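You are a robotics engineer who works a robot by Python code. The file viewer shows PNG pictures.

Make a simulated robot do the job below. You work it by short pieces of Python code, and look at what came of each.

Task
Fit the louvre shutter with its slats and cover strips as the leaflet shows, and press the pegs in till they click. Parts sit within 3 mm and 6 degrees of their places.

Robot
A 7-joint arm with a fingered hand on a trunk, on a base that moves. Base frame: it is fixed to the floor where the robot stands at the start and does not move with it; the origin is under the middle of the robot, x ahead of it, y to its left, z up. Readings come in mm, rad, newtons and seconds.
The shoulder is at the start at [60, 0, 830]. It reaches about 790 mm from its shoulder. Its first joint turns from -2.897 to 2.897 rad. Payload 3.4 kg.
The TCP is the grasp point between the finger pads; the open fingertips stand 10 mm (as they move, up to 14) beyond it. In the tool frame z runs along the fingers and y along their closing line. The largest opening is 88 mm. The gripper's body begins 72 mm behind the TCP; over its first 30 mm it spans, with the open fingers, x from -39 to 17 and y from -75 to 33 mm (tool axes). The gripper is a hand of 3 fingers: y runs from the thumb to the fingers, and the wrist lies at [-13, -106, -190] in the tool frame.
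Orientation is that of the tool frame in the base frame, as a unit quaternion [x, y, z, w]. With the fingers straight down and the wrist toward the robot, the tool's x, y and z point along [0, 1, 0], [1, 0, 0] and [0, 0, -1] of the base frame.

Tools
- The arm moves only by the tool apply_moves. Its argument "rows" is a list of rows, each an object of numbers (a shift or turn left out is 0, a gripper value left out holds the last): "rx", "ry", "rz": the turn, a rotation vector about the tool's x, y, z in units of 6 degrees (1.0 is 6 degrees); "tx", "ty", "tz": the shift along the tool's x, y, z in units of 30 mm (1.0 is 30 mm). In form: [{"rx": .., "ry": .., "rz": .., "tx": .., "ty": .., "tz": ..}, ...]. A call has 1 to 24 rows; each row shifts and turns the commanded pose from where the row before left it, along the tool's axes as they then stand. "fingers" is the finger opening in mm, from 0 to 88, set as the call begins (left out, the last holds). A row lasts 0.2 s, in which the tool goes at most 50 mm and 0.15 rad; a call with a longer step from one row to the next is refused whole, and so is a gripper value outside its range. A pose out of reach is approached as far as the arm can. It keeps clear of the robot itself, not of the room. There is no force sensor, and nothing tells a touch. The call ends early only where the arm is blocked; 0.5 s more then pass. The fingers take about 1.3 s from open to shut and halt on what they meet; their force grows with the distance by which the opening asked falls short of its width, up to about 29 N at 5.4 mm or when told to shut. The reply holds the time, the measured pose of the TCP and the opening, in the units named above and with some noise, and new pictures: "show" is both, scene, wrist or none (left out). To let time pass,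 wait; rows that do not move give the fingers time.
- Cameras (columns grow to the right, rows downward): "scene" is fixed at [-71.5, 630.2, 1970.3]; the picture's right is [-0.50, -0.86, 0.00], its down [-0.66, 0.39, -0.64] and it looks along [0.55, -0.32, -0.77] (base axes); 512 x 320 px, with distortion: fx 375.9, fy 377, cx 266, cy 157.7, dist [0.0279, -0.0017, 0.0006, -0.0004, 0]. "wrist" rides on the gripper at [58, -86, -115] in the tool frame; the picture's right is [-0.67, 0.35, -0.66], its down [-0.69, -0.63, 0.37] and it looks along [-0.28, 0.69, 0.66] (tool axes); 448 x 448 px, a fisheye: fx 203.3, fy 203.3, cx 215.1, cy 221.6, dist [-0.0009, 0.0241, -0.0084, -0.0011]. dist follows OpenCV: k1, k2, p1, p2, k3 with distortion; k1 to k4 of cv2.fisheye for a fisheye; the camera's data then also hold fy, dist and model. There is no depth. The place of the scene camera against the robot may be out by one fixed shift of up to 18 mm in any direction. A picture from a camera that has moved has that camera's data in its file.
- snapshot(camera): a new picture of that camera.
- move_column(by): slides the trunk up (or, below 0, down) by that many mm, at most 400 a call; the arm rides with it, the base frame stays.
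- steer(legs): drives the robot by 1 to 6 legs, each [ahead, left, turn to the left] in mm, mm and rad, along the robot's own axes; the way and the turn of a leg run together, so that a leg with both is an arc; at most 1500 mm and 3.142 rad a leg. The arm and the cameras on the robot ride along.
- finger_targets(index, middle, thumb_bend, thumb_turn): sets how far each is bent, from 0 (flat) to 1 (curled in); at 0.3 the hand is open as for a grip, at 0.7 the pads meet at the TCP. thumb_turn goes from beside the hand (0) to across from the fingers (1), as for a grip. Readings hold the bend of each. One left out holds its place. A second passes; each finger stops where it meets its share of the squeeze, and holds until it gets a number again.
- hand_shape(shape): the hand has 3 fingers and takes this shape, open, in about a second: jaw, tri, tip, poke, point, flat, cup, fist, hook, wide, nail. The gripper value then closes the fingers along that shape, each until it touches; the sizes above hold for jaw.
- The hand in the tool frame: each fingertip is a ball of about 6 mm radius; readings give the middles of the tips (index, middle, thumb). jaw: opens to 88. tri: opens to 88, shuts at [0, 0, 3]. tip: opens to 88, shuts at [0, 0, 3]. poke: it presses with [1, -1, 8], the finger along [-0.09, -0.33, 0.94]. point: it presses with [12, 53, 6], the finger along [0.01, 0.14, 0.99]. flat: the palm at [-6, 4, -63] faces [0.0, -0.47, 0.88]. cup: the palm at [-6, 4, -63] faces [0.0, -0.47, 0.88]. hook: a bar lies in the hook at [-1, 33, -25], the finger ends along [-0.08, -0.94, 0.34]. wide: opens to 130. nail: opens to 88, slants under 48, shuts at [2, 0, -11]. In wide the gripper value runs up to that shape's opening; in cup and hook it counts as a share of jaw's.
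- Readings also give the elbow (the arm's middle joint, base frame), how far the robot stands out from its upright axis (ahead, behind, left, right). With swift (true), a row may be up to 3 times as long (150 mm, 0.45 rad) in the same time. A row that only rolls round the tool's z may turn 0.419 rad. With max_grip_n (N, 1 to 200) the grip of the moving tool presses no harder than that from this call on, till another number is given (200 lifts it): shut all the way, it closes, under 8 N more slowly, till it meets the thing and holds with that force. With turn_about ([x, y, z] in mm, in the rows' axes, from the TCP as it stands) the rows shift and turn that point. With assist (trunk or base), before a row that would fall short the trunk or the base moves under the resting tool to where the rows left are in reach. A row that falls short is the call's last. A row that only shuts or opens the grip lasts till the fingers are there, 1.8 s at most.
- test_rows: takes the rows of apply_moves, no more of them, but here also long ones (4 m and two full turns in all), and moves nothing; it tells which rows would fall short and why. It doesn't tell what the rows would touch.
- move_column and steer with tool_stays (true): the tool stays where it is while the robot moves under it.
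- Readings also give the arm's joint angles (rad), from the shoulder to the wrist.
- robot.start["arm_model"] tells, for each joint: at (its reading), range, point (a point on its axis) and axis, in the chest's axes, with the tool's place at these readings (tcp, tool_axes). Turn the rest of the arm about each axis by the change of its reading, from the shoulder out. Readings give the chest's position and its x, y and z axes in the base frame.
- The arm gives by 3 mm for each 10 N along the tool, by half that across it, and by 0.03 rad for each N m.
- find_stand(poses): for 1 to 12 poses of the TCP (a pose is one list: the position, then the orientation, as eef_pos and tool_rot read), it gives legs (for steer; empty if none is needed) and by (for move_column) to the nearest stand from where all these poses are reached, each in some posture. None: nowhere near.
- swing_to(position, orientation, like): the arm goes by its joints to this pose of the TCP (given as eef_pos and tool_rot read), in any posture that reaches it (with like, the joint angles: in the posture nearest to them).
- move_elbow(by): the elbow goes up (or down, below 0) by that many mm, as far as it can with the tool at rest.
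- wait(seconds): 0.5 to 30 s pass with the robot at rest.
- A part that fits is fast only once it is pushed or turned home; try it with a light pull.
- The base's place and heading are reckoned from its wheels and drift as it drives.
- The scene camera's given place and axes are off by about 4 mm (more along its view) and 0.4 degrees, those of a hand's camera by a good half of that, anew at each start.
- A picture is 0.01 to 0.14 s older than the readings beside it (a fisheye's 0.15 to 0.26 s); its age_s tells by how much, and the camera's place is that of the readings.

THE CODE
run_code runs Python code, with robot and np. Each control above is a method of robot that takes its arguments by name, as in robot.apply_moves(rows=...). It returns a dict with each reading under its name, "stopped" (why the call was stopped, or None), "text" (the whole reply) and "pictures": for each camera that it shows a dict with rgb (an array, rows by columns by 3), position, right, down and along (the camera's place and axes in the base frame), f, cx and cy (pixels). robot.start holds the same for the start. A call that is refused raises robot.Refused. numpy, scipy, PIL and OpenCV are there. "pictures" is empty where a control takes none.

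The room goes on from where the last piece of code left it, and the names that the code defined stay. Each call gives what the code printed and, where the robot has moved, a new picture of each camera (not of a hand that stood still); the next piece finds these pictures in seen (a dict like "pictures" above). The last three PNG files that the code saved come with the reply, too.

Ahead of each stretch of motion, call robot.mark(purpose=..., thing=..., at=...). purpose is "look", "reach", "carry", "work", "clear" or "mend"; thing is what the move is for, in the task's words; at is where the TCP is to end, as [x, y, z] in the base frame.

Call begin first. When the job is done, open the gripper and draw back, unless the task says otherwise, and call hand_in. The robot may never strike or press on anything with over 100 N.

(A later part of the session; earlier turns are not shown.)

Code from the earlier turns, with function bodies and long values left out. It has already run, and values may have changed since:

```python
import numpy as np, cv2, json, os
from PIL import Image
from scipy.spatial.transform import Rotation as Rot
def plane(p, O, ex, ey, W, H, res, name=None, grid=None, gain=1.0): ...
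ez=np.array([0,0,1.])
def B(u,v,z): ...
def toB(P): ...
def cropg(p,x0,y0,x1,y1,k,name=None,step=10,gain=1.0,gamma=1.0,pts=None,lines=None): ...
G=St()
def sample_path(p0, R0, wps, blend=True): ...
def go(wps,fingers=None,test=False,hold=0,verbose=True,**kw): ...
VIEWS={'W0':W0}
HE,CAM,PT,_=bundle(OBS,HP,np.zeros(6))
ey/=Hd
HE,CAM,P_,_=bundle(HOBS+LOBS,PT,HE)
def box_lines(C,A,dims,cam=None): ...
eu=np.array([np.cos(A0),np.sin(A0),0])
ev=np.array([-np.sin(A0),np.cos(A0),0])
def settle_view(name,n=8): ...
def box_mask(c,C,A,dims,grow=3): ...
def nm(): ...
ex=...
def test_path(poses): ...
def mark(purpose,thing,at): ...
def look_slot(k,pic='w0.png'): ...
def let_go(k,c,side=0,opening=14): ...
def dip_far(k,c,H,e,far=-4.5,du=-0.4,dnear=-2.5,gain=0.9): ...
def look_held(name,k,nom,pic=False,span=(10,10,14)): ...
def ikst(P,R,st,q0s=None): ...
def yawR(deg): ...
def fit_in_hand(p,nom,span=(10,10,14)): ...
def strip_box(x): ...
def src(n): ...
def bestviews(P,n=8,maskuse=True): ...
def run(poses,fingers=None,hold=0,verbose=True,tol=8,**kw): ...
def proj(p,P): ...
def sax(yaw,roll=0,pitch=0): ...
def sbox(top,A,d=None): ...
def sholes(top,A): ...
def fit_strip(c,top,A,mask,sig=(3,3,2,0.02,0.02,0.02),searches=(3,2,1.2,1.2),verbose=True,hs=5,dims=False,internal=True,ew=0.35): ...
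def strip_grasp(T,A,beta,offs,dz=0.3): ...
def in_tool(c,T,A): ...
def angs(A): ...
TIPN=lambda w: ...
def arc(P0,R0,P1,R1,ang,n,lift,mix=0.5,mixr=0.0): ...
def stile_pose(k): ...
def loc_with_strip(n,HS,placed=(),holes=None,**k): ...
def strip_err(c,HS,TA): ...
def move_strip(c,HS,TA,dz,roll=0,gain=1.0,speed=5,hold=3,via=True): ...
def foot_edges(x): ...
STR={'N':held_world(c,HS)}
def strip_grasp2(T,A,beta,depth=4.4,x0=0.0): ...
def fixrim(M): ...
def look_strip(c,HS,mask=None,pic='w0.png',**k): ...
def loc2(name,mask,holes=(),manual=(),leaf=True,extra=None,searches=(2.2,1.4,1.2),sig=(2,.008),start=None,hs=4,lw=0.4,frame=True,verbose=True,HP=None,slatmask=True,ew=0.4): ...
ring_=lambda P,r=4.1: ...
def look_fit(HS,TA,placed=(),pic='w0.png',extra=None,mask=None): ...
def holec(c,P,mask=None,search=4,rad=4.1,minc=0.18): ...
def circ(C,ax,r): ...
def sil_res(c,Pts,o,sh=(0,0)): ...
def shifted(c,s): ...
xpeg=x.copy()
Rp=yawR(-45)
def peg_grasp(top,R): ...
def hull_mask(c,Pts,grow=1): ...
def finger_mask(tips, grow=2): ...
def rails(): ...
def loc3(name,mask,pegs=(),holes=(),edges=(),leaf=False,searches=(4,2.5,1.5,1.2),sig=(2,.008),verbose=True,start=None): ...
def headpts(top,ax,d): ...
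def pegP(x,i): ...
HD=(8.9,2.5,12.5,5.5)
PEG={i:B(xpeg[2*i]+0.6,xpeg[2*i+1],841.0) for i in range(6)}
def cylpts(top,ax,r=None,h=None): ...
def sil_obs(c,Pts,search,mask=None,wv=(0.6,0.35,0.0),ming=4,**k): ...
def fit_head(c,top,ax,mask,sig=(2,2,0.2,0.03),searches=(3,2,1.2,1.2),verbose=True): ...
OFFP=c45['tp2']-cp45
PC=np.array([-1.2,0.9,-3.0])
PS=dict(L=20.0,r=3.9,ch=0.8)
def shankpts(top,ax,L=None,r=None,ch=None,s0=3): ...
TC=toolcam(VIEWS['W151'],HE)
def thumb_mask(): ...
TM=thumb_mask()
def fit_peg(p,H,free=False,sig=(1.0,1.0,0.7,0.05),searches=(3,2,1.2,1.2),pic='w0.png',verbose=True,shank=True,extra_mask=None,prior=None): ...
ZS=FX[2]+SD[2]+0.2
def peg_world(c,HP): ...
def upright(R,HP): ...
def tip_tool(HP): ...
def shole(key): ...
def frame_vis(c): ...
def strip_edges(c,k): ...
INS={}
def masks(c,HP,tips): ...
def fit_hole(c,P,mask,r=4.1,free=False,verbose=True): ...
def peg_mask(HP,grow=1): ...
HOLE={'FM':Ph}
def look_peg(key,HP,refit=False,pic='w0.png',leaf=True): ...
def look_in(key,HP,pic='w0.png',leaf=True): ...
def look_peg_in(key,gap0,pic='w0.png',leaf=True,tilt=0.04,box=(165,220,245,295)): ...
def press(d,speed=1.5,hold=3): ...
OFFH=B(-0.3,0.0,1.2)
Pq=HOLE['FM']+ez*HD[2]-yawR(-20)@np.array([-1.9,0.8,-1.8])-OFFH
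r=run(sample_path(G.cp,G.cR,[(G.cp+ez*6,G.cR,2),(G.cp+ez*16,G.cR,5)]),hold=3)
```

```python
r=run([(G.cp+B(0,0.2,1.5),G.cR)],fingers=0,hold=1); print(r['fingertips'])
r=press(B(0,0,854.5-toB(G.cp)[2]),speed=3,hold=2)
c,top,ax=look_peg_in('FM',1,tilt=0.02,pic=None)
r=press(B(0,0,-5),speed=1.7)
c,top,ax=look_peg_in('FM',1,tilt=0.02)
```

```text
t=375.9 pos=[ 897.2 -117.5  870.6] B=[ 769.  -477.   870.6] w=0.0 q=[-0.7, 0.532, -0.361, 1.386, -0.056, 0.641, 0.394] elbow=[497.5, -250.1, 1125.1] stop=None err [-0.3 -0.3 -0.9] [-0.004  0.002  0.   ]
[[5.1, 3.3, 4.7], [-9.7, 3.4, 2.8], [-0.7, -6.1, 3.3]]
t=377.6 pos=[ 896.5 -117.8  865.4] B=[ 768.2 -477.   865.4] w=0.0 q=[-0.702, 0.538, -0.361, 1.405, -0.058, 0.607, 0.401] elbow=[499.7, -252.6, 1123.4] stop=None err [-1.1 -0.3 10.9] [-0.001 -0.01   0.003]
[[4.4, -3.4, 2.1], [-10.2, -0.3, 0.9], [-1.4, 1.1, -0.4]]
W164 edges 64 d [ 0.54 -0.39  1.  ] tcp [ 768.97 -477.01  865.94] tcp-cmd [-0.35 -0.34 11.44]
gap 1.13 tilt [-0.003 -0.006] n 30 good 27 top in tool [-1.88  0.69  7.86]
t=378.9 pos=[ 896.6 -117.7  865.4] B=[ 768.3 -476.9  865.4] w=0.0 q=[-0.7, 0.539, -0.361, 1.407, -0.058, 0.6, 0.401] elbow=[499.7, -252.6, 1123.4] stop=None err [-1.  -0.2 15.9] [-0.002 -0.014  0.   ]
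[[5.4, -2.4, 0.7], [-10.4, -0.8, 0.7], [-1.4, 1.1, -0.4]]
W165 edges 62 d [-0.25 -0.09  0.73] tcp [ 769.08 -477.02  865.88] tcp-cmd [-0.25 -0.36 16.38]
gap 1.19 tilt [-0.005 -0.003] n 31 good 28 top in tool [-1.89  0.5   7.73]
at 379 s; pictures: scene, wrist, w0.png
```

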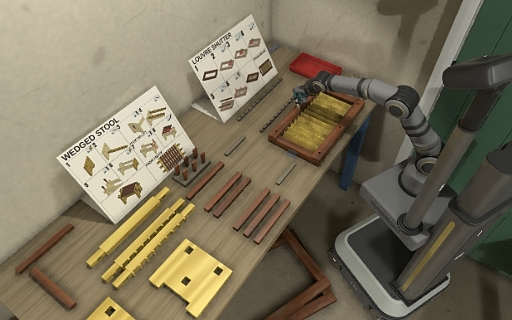

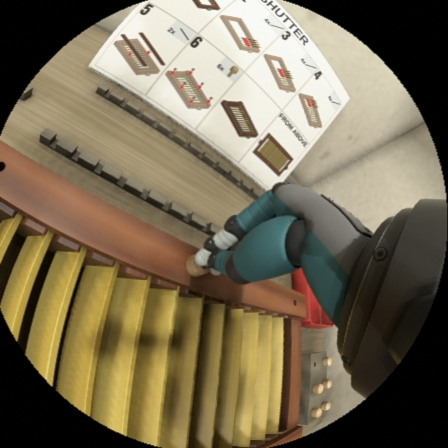

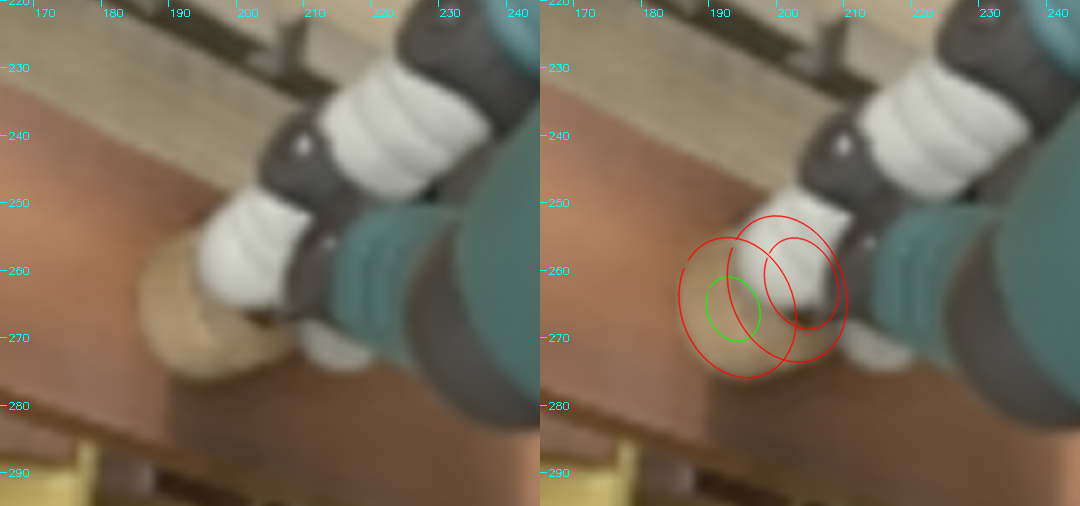

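```python
INS['FM']=HOLE['FM']+ez*14.2
PEG0={i:B(xpeg[2*i]+0.6,xpeg[2*i+1],841.0) for i in range(6)}
GONE=[4]; PEG.pop(4)
def holder_holes(): return [(PEG0[i]-ez*12.5,0.2) for i in GONE]
def loc_holder(n,skip=None,HP=None):
    mk=finger_mask(G.last['fingertips'])
    if HP is not None: mk|=hull_mask(TC,np.vstack([shankpts(*HP),cylpts(*HP)]),2)
    return loc3(n,mk,pegs=[PEG[i] for i in PEG if i!=skip],holes=holder_holes(),edges=rails()),mk
def goto_peg(ip,rise):
    Pg=PEG[ip]-Rp@PC; y0=np.arctan2(G.cR[:,1]@ev,G.cR[:,1]@eu)
    up_=sample_path(G.cp,G.cR,[(G.cp+ez*rise,G.cR,8)]) if rise else []
    P0=G.cp+ez*rise; P1=Pg+ez*20-OFFP; n_=int(np.clip(np.linalg.norm(P1-P0)/26,7,17))
    poses=up_+arc(P0,G.cR,P1,Rp,np.radians(-45)-y0,n_,26,mix=0.85,mixr=0.5)
    mark('reach','peg',Pg)
    if up_: run(up_,verbose=False,tol=25)
    r=run(poses[len(up_):],fingers=26,hold=3)
    n=nm(); c=settle_view(n); c,mk=loc_holder(n); top,ax=fit_head(c,PEG[ip],ez,mk,sig=(1,1,0.05,0.01)); PEG[ip]=top
    print('peg top in tool',(c['tR2'].T@(top-c['tp2'])).round(2))
    cropg(c,120,190,320,400,5,'w0.png',step=20,lines=[cylpts(PEG[i],ez)[a:a+48] for i in PEG for a in(0,48,96)]+[circ(P,ez,4.6) for P,_ in holder_holes()])
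    return c
PC=np.array([-1.6,0.8,-2.9])
ip=5; c=goto_peg(ip,26)
```

```text
t=383.5 pos=[ 941.6 -449.5  857. ] B=[ 672.5 -797.8  857. ] w=26.6 q=[-0.079, 0.592, -0.384, 1.353, 0.182, 0.595, 0.068] elbow=[542.2, -346.9, 1116.0] stop=None err [-0.3  0.7  1. ] [ 0.002 -0.002 -0.001]
loc W166 edges 23 0.86 sil 156 0.18 pts 1 0.22 d [1.59 0.07 0.29] [ 2.8  7.8 -7.1] sd [0.08 0.12 0.15]
head moved [-0.143  0.009  0.     0.004  0.002] n 38 med 0.11
peg top in tool [-3.49  0.8  16.2 ]
at 383 s; pictures: scene, wrist, w0.png
```

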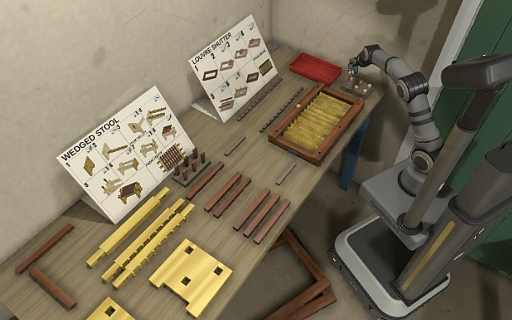

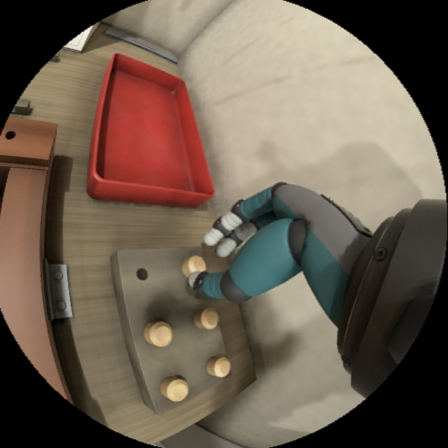

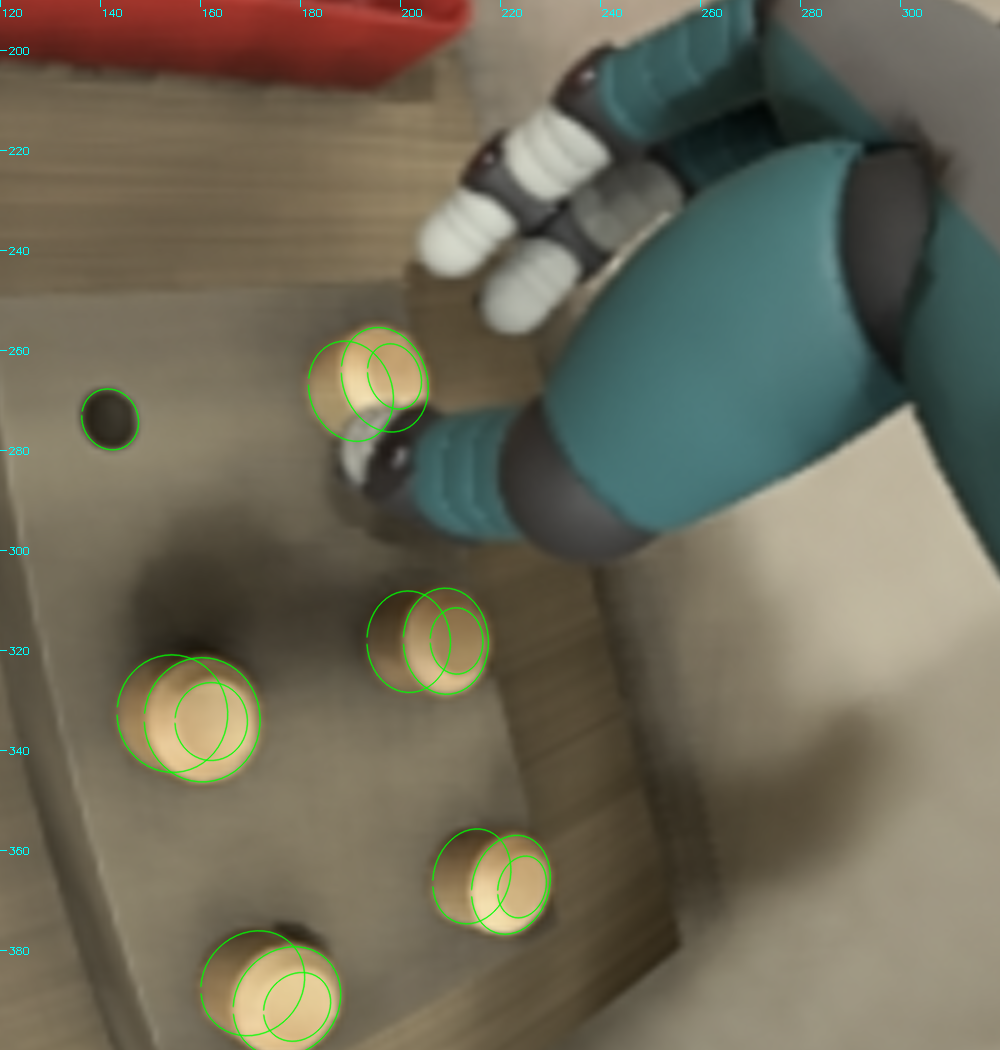

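```python
def down_to_peg(c,ip,bias=B(0,0,0)):
    d=PEG[ip]-c['tR2']@PC-c['tp2']; d[:2]*=0.85; d=d+bias; print('move',toB(d).round(2))
    r=go([(G.cp+d+ez*8,G.cR,7),(G.cp+d,G.cR,4)],hold=3)
    n=nm(); c=settle_view(n); c,mk=loc_holder(n); top,ax=fit_head(c,PEG[ip],ez,mk,sig=(1,1,0.05,0.01))
    t=c['tR2'].T@(top-c['tp2']); print('peg top in tool',t.round(2),r['fingertips'])
    cropg(c,160,210,260,310,7,'w0.png',step=20,lines=[cylpts(top,ez)[a:a+48] for a in(0,48,96)])
    return c,t
c,t=down_to_peg(c,ip)
```

```text
move [ -1.25  -1.04 -19.09]
t=384.9 pos=[ 942.  -452.6  837. ] B=[ 671.6 -800.8  837. ] w=26.6 q=[-0.068, 0.611, -0.372, 1.386, 0.192, 0.543, 0.058] elbow=[542.8, -343.4, 1112.4] stop=None err [ 0.1 -1.2  0.1] [ 0.002 -0.002 -0.001]
loc W167 edges 18 0.51 sil 166 0.24 pts 1 0.19 d [0.04 0.6  0.65] [ 3.9  8.8 -9.2] sd [0.04 0.08 0.16]
head moved [-0.151  0.213 -0.004  0.004  0.002] n 31 med 0.21
peg top in tool [-0.41  0.56 -3.32] [[4.7, 19.4, 3.3], [-9.9, 17.9, 2.8], [-0.3, -18.8, 2.8]]
at 385 s; pictures: scene, wrist, w0.png
```

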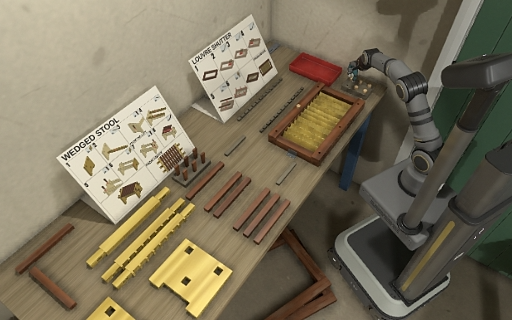

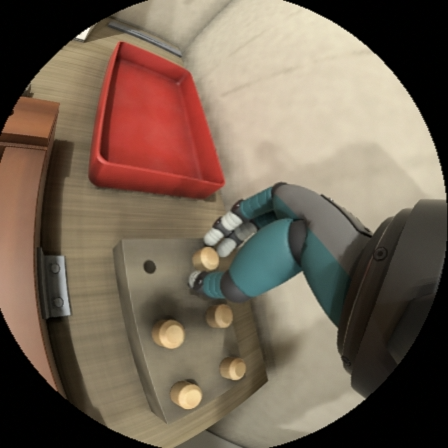

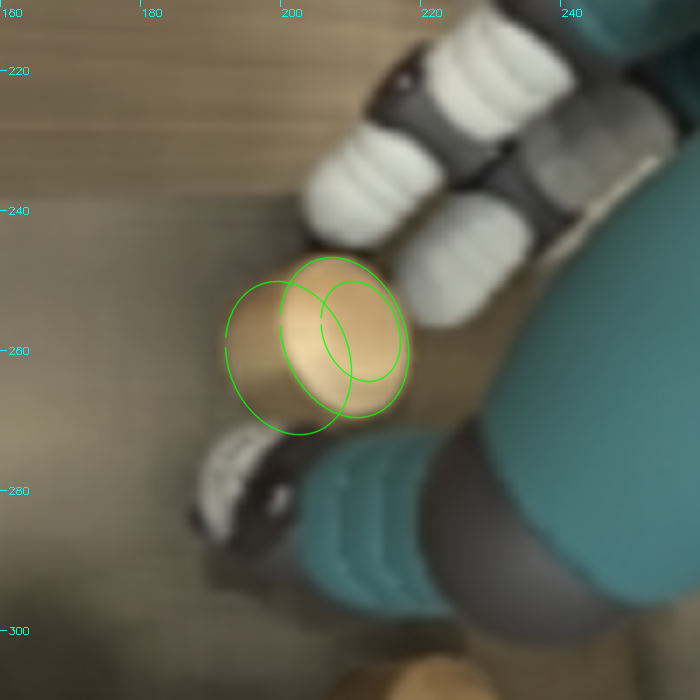

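```python
def take_peg(ip,key,w=13):
    mark('carry','peg',shole(key)+ez*22)
    r=run([(G.cp,G.cR)],fingers=w,hold=1); print(r['fingertips'])
    r=go([(G.cp+ez*8,G.cR,4),(G.cp+ez*30,G.cR,7),(G.cp+B(2,8,52),G.cR,11)],hold=3); print(r['fingertips'])
    n=nm(); c=settle_view(n,12); print(n)
    HP=fit_peg(VIEWS[n],(np.array([-2.0,0.5,-2.8]),np.array([0,0,-1.])),sig=(0.8,0.8,0.3,0.03),pic='w0.png')
    GONE.append(ip); PEG.pop(ip)
    return c,HP
c,HP=take_peg(ip,'FL')
```

```text
t=386.7 pos=[ 942.2 -452.5  837.4] B=[ 671.8 -800.8  837.4] w=11.8 q=[-0.068, 0.609, -0.372, 1.384, 0.192, 0.543, 0.058] elbow=[542.8, -343.4, 1112.4] stop=None err [ 0.3 -1.2  0.5] [ 0.    -0.002 -0.001]
[[4.7, 11.8, 3.2], [-9.8, 10.7, 2.5], [0.4, -12.7, 1.6]]
t=389.1 pos=[ 938.3 -444.6  890.2] B=[ 671.5 -791.9  890.2] w=13.6 q=[-0.099, 0.546, -0.4, 1.314, 0.154, 0.679, 0.094] elbow=[529.8, -343.0, 1125.6] stop=None err [-2.  -0.3  1.3] [ 0.002 -0.002 -0.001]
[[4.7, 11.8, 3.2], [-9.4, 12.7, 2.6], [1.0, -12.9, 1.8]]
W168
peg top [-1.44 -0.72 -2.8 ] ax [-0.006 -0.03  -1.   ] tip [-1.24  0.3  30.89] L,r 21.2 3.7 n 35 23 med 0.19 0.2
at 389 s; pictures: scene, wrist, w0.png
```

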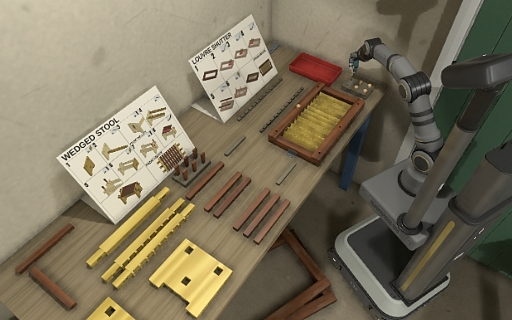

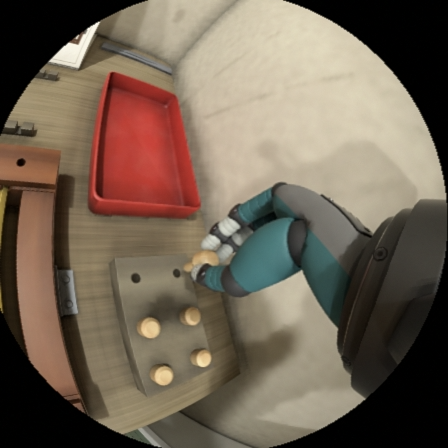

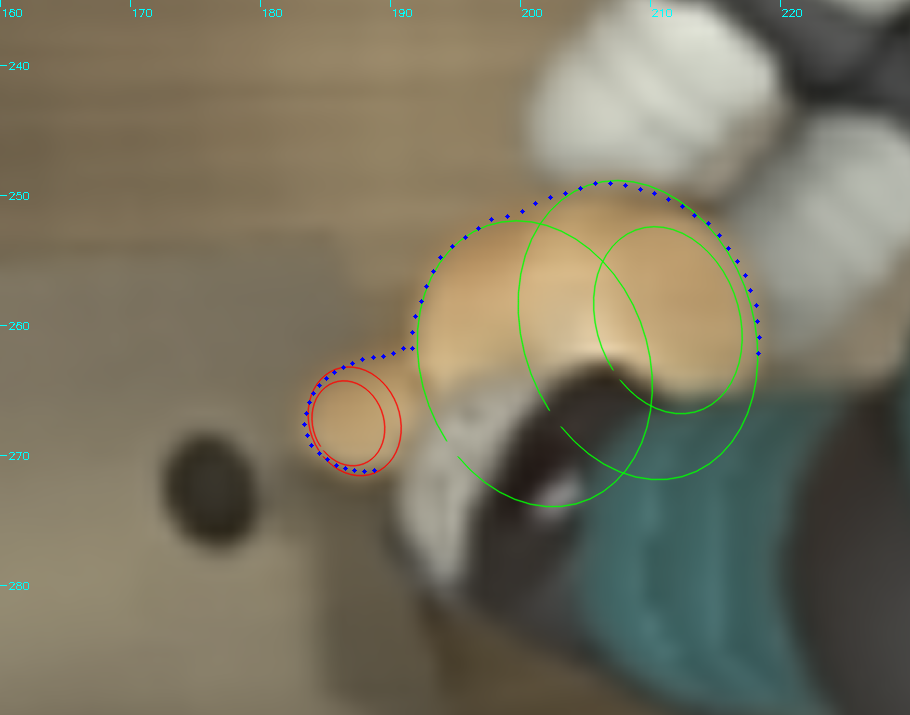

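```python
def stile_hole(key): 
    P=sholes(*stile_pose(key[0]))['LMR'.index(key[1])].copy(); P[2]=ZS; return P
def loc_work(n,HP,leaf=True,extra=None,addmask=None):
    c=CAM[n]; m=masks(c,HP,G.last['fingertips'])
    if addmask is not None: m=m|addmask
    ms=m|box_mask(c,*sbox(*STR['F']),grow=2)|box_mask(c,*sbox(*STR['N']),grow=2)
    c=loc2(n,ms,lw=0.2,verbose=False,leaf=leaf,extra=extra,searches=(3,2,1.4,1.2)); p=VIEWS[n]
    print(n,'edges',len(G.eq[0]),'d',toB(c['tp2']-p['tp']).round(2),(toB(Rot.from_matrix(c['tR2']@p['tR'].T).as_rotvec())*1e3).round(1),'tcp',toB(c['tp2']).round(2),'tcp-cmd',toB(c['tp2']-G.cp).round(2))
    return c,m
def carry_peg(key,HP,yaw,h=13,lift=14,extra=None,off=B(-0.3,-0.3,0.5)):
    Rt=upright(yawR(yaw),HP); Pt=shole(key)+ez*h-Rt@tip_tool(HP)-off; y0=np.arctan2(G.cR[:,1]@ev,G.cR[:,1]@eu)
    n_=int(np.clip(np.linalg.norm(Pt-G.cp)/28,7,18)); poses=arc(G.cp,G.cR,Pt,Rt,np.radians(yaw)-y0,n_,lift,mix=0.85,mixr=0.5)
    r=test_path(poses)
    if 'every row' not in r['text']: return None,HP
    r=run(poses,hold=3)
    return see_hole(key,HP,extra)
def see_hole(key,HP,extra=None,n=None):
    if n is None: n=nm(); settle_view(n,12)
    c,m=loc_work(n,HP,extra=extra)
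    H2=fit_peg(VIEWS[n],HP,sig=(0.8,0.8,0.1,0.02),pic=None)
    T,A=fit_strip(c,*STR[key[0]],m,sig=(1,1,0.05,0.002,0.0003,0.01),verbose=False); print('strip holes off',toB(sholes(T,A)-sholes(*stile_pose(key[0]))).round(2).tolist()); STR[key[0]]=(T,A)
    Ph,sd=fit_hole(c,shole(key),peg_mask(HP)); HOLE[key]=Ph; print('strip hole - stile hole',toB(Ph-stile_hole(key)).round(2))
    top,ax,tip=peg_world(c,HP); print('tip-hole',toB(tip-Ph).round(2),'ax',toB(ax).round(3))
    cropg(c,0,0,448,448,2.2,'w1.png',step=20,gamma=0.8,lines=box_lines(*sbox(T,A),c)+[list(e[:2]) for e in frame_vis(c)])
    cropg(c,165,245,215,290,12,'w0.png',step=10,gamma=0.7,lines=[circ(Ph,ez,4.1),(circ(tip,ax,3.7),(255,0,0)),(circ(stile_hole(key),ez,4.1),(0,0,255))])
    return c,HP
c,HP=carry_peg('FL',HP,-5)
```

```text
17 every row is in reach
fingertips at the last pose, as now bent (base frame): [[832.0, 36.0, 885.0], [837.0, 23.0, 885.0], [810.0, 24.0, 887.0]]
t=393.9 pos=[828.3  38.2 887.7] B=[ 770.4 -306.7  887.7] w=10.2 q=[-0.873, 0.628, -0.218, 1.152, -0.143, 0.805, 0.461] elbow=[489.6, -211.3, 1108.6] stop=None err [-0.8  0.4 -0.1] [-0.002 -0.001 -0.001]
W169 edges 82 d [0.1  0.67 0.02] [-0.6  1.2 -1.3] tcp [ 770.72 -306.52  887.08] tcp-cmd [-0.49  0.56 -0.75]
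peg top [-1.04 -1.67 -2.79] ax [-0.018 -0.056 -0.998] tip [-0.42  0.22 30.85] L,r 21.2 3.7 n 35 25 med 0.19 0.12
strip holes off [[0.8, 0.45, -0.39], [-0.57, 0.46, 0.16], [-1.95, 0.46, 0.72]]
hole [ 769.86 -308.39  844.45] r 4.10 n 28 sd [0.08 0.09]
strip hole - stile hole [0.73 0.3  0.  ]
tip-hole [ 0.1   0.38 11.76] ax [0.    0.004 1.   ]
at 394 s; pictures: scene, wrist, w1.png, w0.png
```

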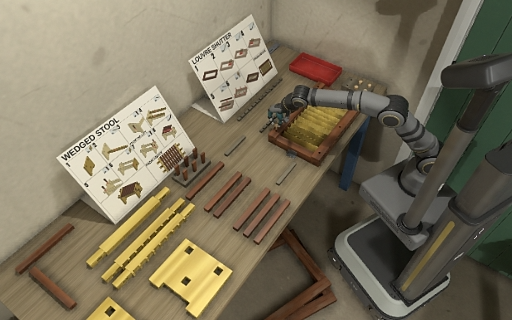

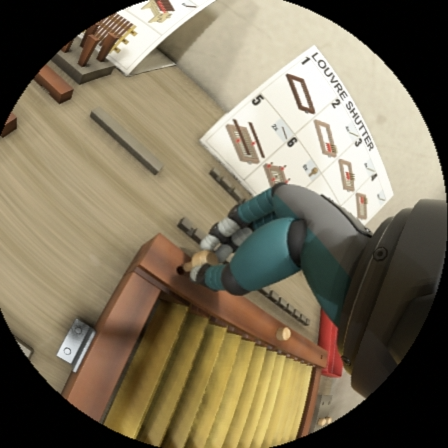

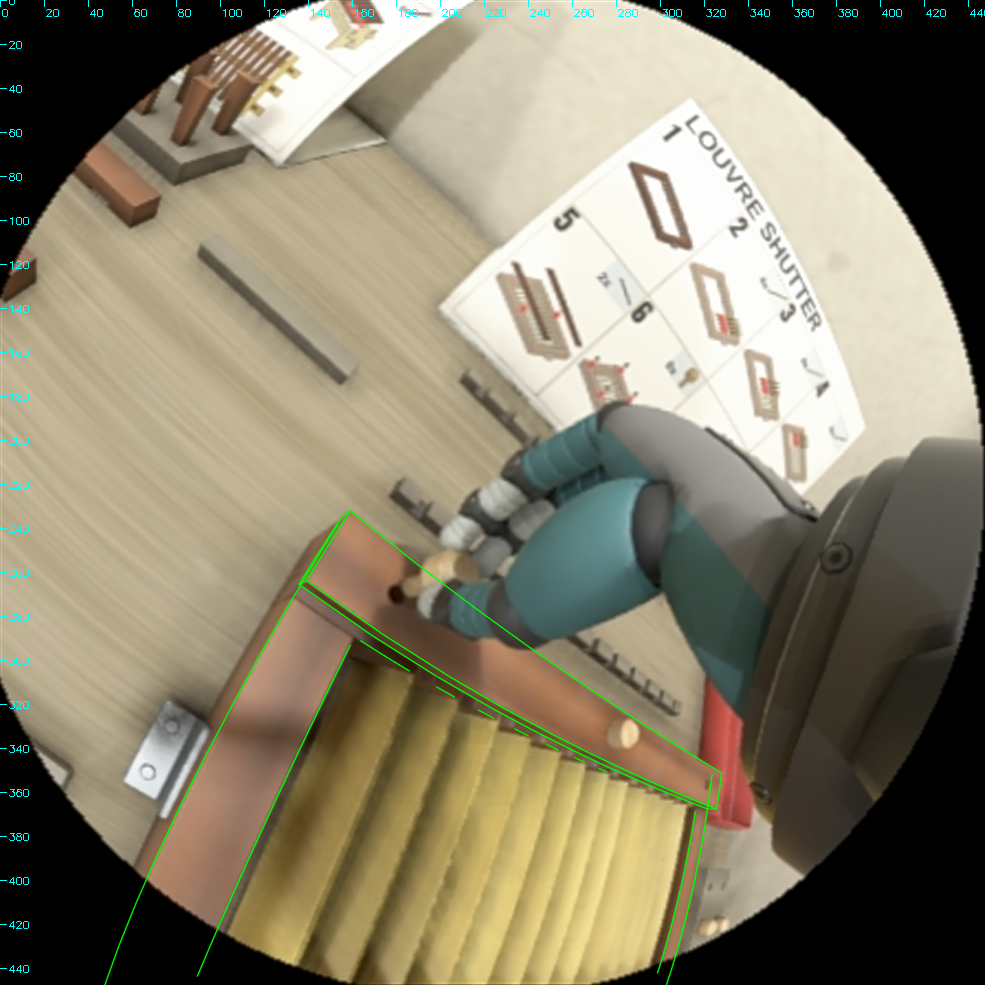

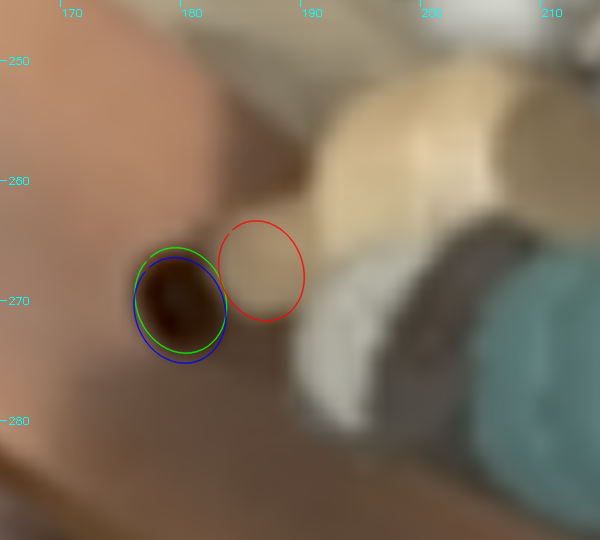

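```python
ims=[cropg(VIEWS[k],175,230,230,285,6.5,None,step=10,gamma=0.8) for k in('W151','W168','W169')]
Image.fromarray(np.hstack(ims)).save('a.png')
print(G.last['fingertips'])
for sg in((0.8,0.8,0.05,0.03),(0.1,0.1,2,0.03)): fit_peg(VIEWS['W169'],HP,sig=sg,pic=None)
t_,a_=fit_head(c,INS['FM'],ez,np.zeros((448,448),np.uint8),sig=(0.4,0.4,3,0.005)); print(toB(t_))
uv=proj(c,INS['FM'])[0]
Image.fromarray(np.hstack([cropg(c,uv[0]-16,uv[1]-14,uv[0]+14,uv[1]+16,16,None,gamma=0.8),cropg(c,uv[0]-16,uv[1]-14,uv[0]+14,uv[1]+16,16,None,gamma=0.8,lines=[cylpts(t_,ez)[a:a+48] for a in(0,48,96)]+[(circ(t_*[1,1,0]+ez*ZS,ez,8.9),(255,0,0))])])).save('b.png')
```

```text
[[4.9, 12.2, 5.0], [-8.1, 11.9, 3.9], [0.2, -14.4, 3.0]]
peg top [-1.05 -1.68 -2.8 ] ax [-0.019 -0.056 -0.998] tip [-0.42  0.22 30.84] L,r 21.2 3.7 n 35 25 med 0.2 0.11
peg top [-1.46 -0.75 -1.78] ax [-0.015 -0.045 -0.999] tip [-0.94  0.76 31.88] L,r 21.2 3.7 n 36 24 med 0.21 0.13
head moved [-0.336 -0.13   0.33   0.     0.001] n 35 med 0.21
[ 768.78840363 -479.05680344  858.98074537]
at 394 s; pictures: a.png, b.png
```

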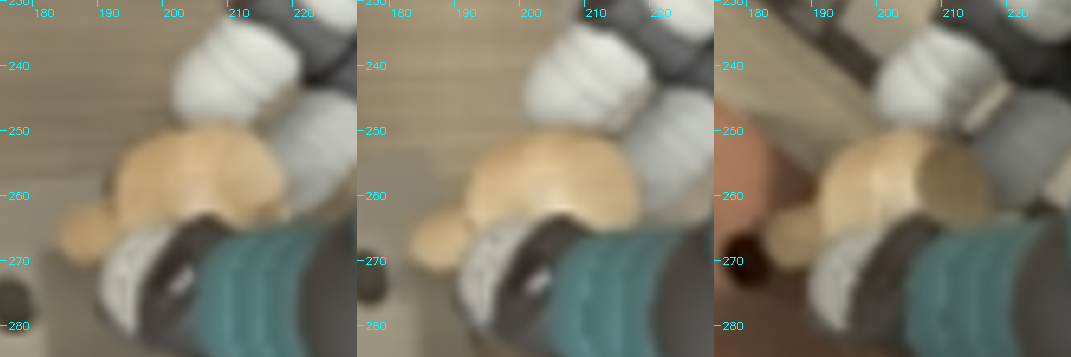

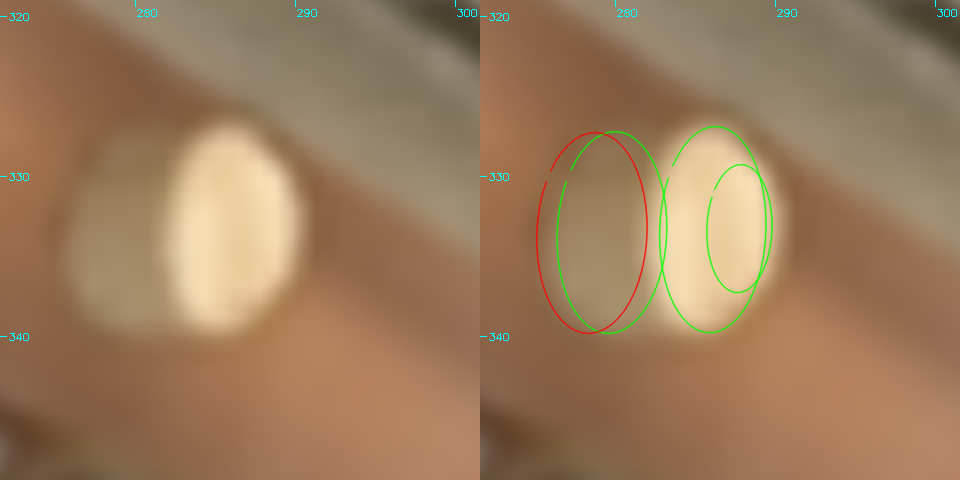

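```python
INS['FM']=t_
HP=fit_peg(VIEWS['W169'],HP,sig=(0.5,0.5,0.6,0.03),pic=None)
def look_peg(key,HP,pic='w0.png',extra=None):
    n=nm(); settle_view(n,12); c,m=loc_work(n,HP,extra=extra)
    H2=fit_peg(VIEWS[n],HP,sig=(0.5,0.5,0.6,0.03),pic=None)
    top,ax,tip=peg_world(c,HP); print('tip-hole',toB(tip-HOLE[key]).round(2),'refit',toB(peg_world(c,H2)[2]-HOLE[key]).round(2),'ax',toB(ax).round(3))
    if pic:
        a=cropg(c,170,240,225,285,10,None,step=10,gamma=0.7); b=cropg(c,170,240,225,285,10,None,step=10,gamma=0.7,lines=[circ(HOLE[key],ez,4.1),(circ(tip,ax,PS['r']),(255,0,0))]+[(cylpts(top,ax)[a_:a_+48],(0,0,255)) for a_ in(48,96)])
        Image.fromarray(np.hstack([a,b])).save(pic)
    return c,tip-HOLE[key]
def hover(key,c,HP,h=1.8,extra=None,gain=0.75):
    top,ax,tip=peg_world(c,HP); d=HOLE[key]+ez*h-tip; d[:2]*=gain; print('move',toB(d).round(2))
    r=go([(G.cp+d+ez*3,G.cR,4),(G.cp+d,G.cR,2)],hold=3)
    return look_peg(key,HP,extra=extra)
c,e=hover('FL',c,HP)
```

```text
peg top [-1.21 -1.28 -2.38] ax [-0.017 -0.05  -0.999] tip [-0.65  0.42 31.27] L,r 21.2 3.7 n 35 25 med 0.19 0.12
move [-0.19 -0.72 -9.57]
t=395.3 pos=[829.3  35.3 878.7] B=[ 770.1 -309.8  878.7] w=10.2 q=[-0.873, 0.628, -0.22, 1.183, -0.147, 0.775, 0.466] elbow=[489.9, -214.0, 1110.0] stop=None err [-0.9 -2.   0.4] [-0.002 -0.001 -0.001]
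W170 edges 79 d [-0.5   0.83  1.19] [-0.7  2.  -0.9] tcp [ 769.99 -308.51  879.21] tcp-cmd [-1.04 -0.71  0.95]
peg top [-1.21 -1.4  -2.53] ax [-0.019 -0.054 -0.998] tip [-0.55  0.41 31.11] L,r 21.2 3.7 n 36 25 med 0.15 0.12
tip-hole [-0.49 -1.03  3.5 ] refit [-0.49 -0.93  3.66] ax [-0.02  -0.005  1.   ]
at 395 s; pictures: scene, wrist, w0.png
```

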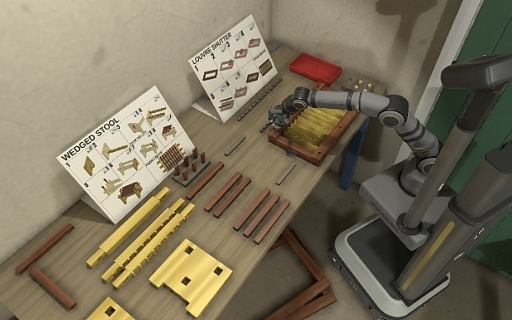

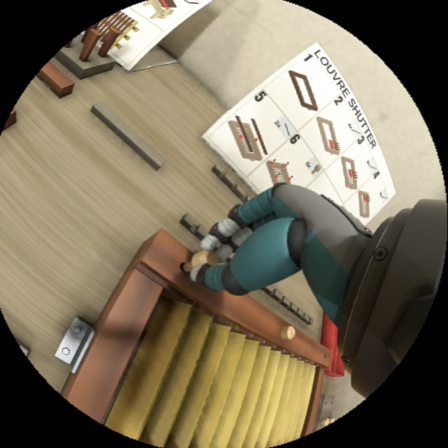

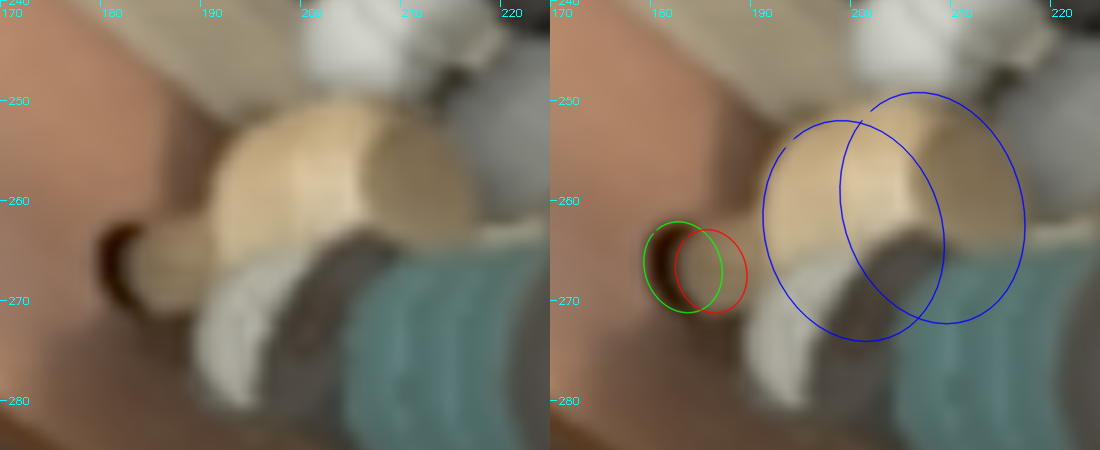

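```python
r=go([(G.cp+B(0.15,0.35,-2.3),G.cR,1.2)],hold=3)
c,e=look_peg('FL',HP)
```

```text
t=396.4 pos=[828.2  37.1 875.8] B=[ 769.8 -307.7  875.8] w=10.2 q=[-0.874, 0.632, -0.22, 1.182, -0.147, 0.771, 0.469] elbow=[492.5, -213.3, 1105.6] stop=None err [-1.3 -0.2 -0.2] [-0.002 -0.001 -0.001]
W171 edges 68 d [1.3  0.37 1.25] [-2.   0.3 -2.4] tcp [ 771.86 -307.48  876.94] tcp-cmd [ 0.69 -0.03  0.98]
peg top [-1.06 -1.42 -2.47] ax [-0.    -0.062 -0.998] tip [-1.04  0.67 31.16] L,r 21.2 3.7 n 35 22 med 0.2 0.19
tip-hole [ 1.41 -0.04  1.23] refit [ 1.63 -0.45  1.33] ax [-0.021 -0.004  1.   ]
at 396 s; pictures: scene, wrist, w0.png
```

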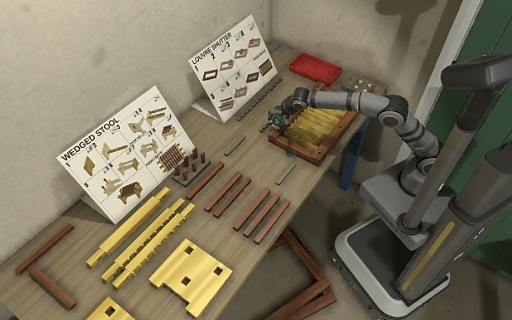

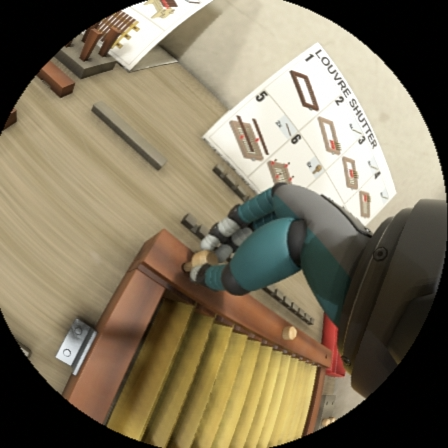

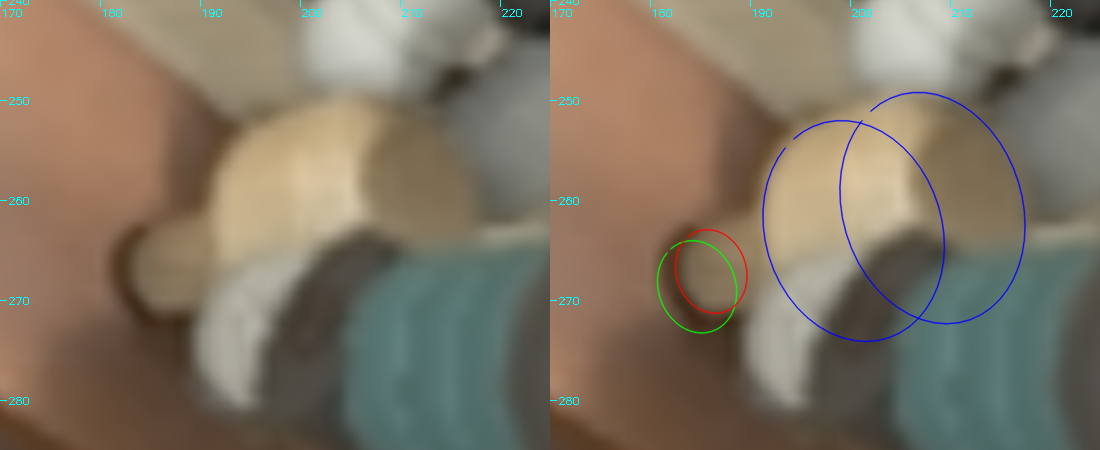

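```python
def direct(c,key,HP):
    top,ax,tip=peg_world(c,HP); mk=hull_mask(TC,shankpts(*HP),0)|hull_mask(TC,cylpts(*HP),1)|TM
    Ph,sd=fit_hole(c,HOLE[key],mk); print('direct tip-hole',toB(tip-Ph).round(2))
    cropg(c,170,250,205,280,16,'w1.png',step=10,gamma=0.7,lines=[circ(Ph,ez,4.1),(circ(tip,ax,PS['r']),(255,0,0))])
    return tip-Ph
direct(CAM['W170'],'FL',HP)
e=direct(c,'FL',HP)
p=VIEWS['W171']; c2=loc2('W171',masks(c,HP,G.last['fingertips'])|box_mask(c,*sbox(*STR['F']),grow=2),lw=0.2,searches=(1.5,1.2,1.2),start=(CAM['W170']['tp2']+B(0.3,1.2,-2.6),CAM['W170']['tR2']))
e=direct(c2,'FL',HP)
```

```text
hole [ 769.9  -308.56  844.45] r 4.10 n 21 sd [0.09 0.1 ]
direct tip-hole [-0.53 -0.86  3.5 ]
hole [ 770.94 -307.98  844.45] r 4.10 n 18 sd [0.12 0.1 ]
direct tip-hole [ 0.33 -0.44  1.23]
loc W171 n 69 med 0.18 d [-0.09  0.5   1.59] [-1.   0.8 -1.2] sd [0.21 0.09 0.3 ]
    Ld2(-0.02,-0.01) Ld3(-0.05,-0.12) Ld4(-0.12,-0.14) Ld5(0.16,0.23) Ld6(0.06,0.05) Lf1a(-0.03,0.10) Lf1b(0.00,0.06) Lf2a(-0.01,0.01) Lf2b(0.03,-0.04) Lf3a(0.09,-0.05) Lf3b(-0.00,-0.24) Lf4(-0.05,-0.24) Lpeg(0.00,0.05) Lx2(0.12,0.16) Lf5a(0.05,0.13) Lf5b(0.11,0.07) Lt1(0.06,0.04) Lt2(0.02,-0.08) Lt3(-0.07,-0.15)
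hole [ 769.71 -307.95  844.45] r 4.10 n 18 sd [0.12 0.1 ]
direct tip-hole [ 0.16 -0.31  1.56]
at 396 s; pictures: w1.png
```

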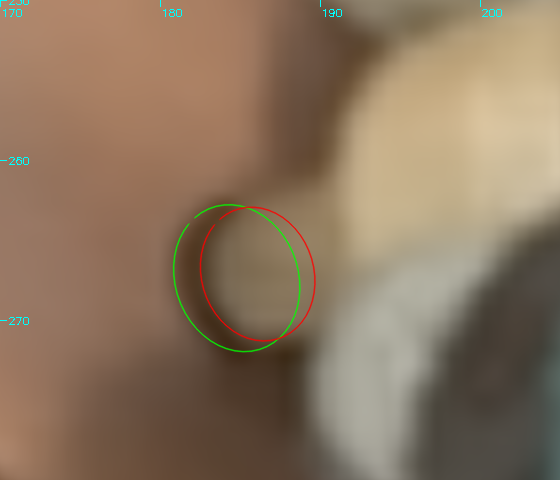

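```python
def loc_work(n,HP,leaf=True,extra=None,addmask=None):
    c=CAM[n]; m=masks(c,HP,G.last['fingertips'])
    if addmask is not None: m=m|addmask
    ms=m|box_mask(c,*sbox(*STR['F']),grow=2)|box_mask(c,*sbox(*STR['N']),grow=2); p=VIEWS[n]; best=None
    starts=[(p['tp'],p['tR']),(G.cp+B(-0.3,0,0.5),p['tR'])]+[(p['tp']+B(a,b,0.5),p['tR']) for a,b in((-1.3,0),(1.3,0),(0,1.3),(0,-1.3))]
    for s in starts:
        c=loc2(n,ms,lw=0.2,verbose=False,leaf=leaf,extra=extra,searches=(2.2,1.4,1.2),start=s); Q,U,N=G.eq; sc=(abs(((proj(c,Q)-U)*N).sum(1))<0.35).sum()
        if best is None or sc>best[0]: best=(sc,c,len(Q))
    c=CAM[n]=best[1]
    print(n,'edges',best[2],'good',best[0],'d',toB(c['tp2']-p['tp']).round(2),(toB(Rot.from_matrix(c['tR2']@p['tR'].T).as_rotvec())*1e3).round(1),'tcp',toB(c['tp2']).round(2),'tcp-cmd',toB(c['tp2']-G.cp).round(2))
    return c,m
def look_in(key,HP,pic='w0.png',extra=None):
    n=nm(); settle_view(n,12); c,m=loc_work(n,HP,extra=extra)
    top,ax,tip=peg_world(c,HP); print('if unslipped: tip-hole',toB(tip-HOLE[key]).round(2),'tip-stile hole',toB(tip-stile_hole(key)).round(2))
    H2=fit_peg(VIEWS[n],HP,sig=(0.3,0.3,4,0.02),pic=None,shank=False,searches=(4,3,2,1.2,1.2)); print('slip %.2f'%(H2[0][2]-HP[0][2]),'head top z %.2f'%peg_world(c,H2)[0][2])
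    T,A=fit_strip(c,*STR[key[0]],m,sig=(1,1,0.05,0.002,0.0003,0.01),verbose=False); print('strip holes off',toB(sholes(T,A)-sholes(*stile_pose(key[0])))[:,:2].round(2).tolist())
    if pic:
        a=cropg(c,175,230,235,285,9,None,step=10,gamma=0.7); b=cropg(c,175,230,235,285,9,None,step=10,gamma=0.7,lines=[circ(HOLE[key],ez,4.1)]+[(cylpts(top,ax)[a_:a_+48],(0,0,255)) for a_ in(48,96)]+[(cylpts(*peg_world(c,H2)[:2])[a_:a_+48],(255,0,0)) for a_ in(48,96)])
        Image.fromarray(np.hstack([a,b])).save(pic)
    return c,H2
mark('work','peg',G.cp-ez*22)
r=go([(G.cp+B(0,0.1,-4),G.cR,1.6),(G.cp+B(-0.7,0.1,-10.5),G.cR,2.2)],hold=3)
c,H2=look_in('FL',HP)
```

```text
t=398.3 pos=[827.2  36.8 865.5] B=[ 768.8 -307.5  865.5] w=10.2 q=[-0.88, 0.635, -0.222, 1.211, -0.152, 0.74, 0.48] elbow=[493.0, -210.6, 1107.6] stop=None err [-1.7 -0.2  0. ] [-0.002 -0.001 -0.001]
W172 edges 51 good 43 d [0.07 0.61 0.66] [-2.4 -0.3 -1.7] tcp [ 769.63 -307.2   866.06] tcp-cmd [-0.84  0.15  0.61]
if unslipped: tip-hole [-0.81  0.24 -9.64] tip-stile hole [-0.07  0.54 -9.64]
peg top [-1.43 -1.43 -8.23] ax [-0.01  -0.056 -0.998] tip [-1.09  0.47 25.41] L,r 21.2 3.7 n 38 0 med 0.2 
slip -5.85 head top z 874.35
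strip holes off [[1.0, 0.3], [-0.42, 0.31], [-1.85, 0.32]]
at 398 s; pictures: scene, wrist, w0.png
```

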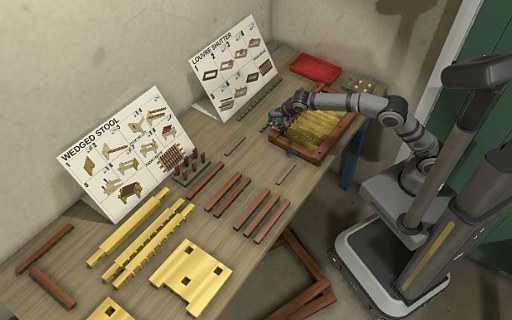

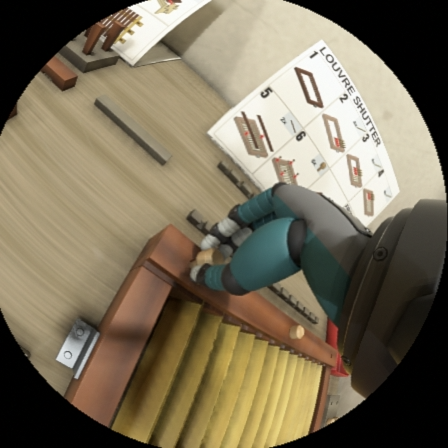

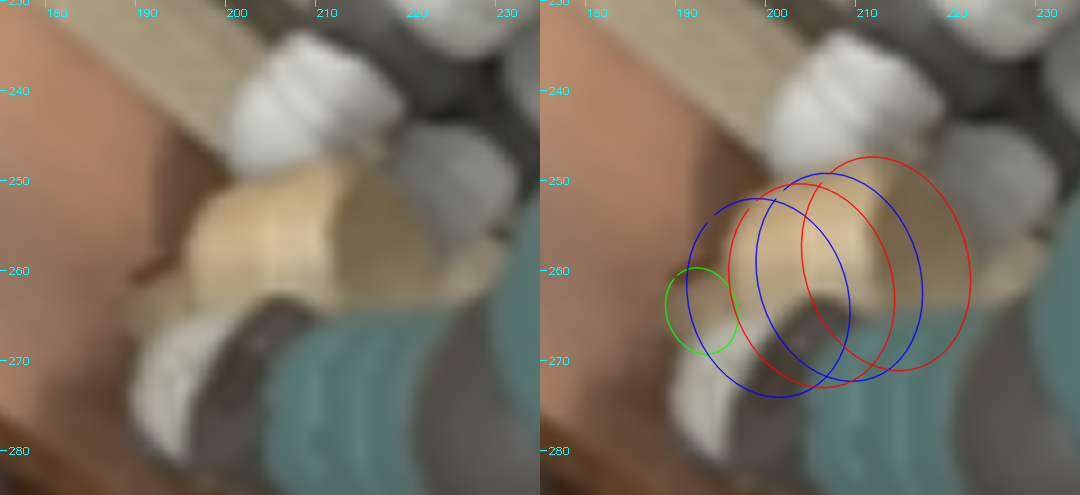

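```python
P=PT['Lpeg']; acc=[]
for k in ['W138','W139','W140','W141','W142','W143','W4','W5','W6','W10']:
    cc=CAM[k]; uv=proj(cc,P)[0]; d=np.linalg.norm(cc['position']-P); print(k,round(d),uv.round(0))
def rect_leaf(k,half=30,res=0.12):
    cc=CAM[k]; return plane(cc,P-half*ex-half*ey,ex,ey,2*half,2*half,res)
ims=[rect_leaf(k) for k in['W139','W140','W141','W142','W143','W138']]
a=np.mean([i.astype(float) for i in ims],0); a=np.clip((a-90)*1.7,0,255).astype(np.uint8)
b=rect_leaf('W5'); 
Image.fromarray(np.hstack([a,b])).save('a.png')
Image.fromarray(np.hstack([cropg(VIEWS[k],176,255,200,279,15,None,step=0,gamma=0.8) for k in('W151','W168','W169')])).save('b.png')
```

```text
W138 387 [281. 114.]
W139 384 [295. 109.]
W140 384 [297. 111.]
W141 384 [296. 110.]
W142 385 [296. 110.]
W143 385 [296. 110.]
W4 400 [165. 109.]
W5 300 [124. 106.]
W6 301 [124. 106.]
W10 292 [131.  95.]
at 398 s; pictures: a.png, b.png
```

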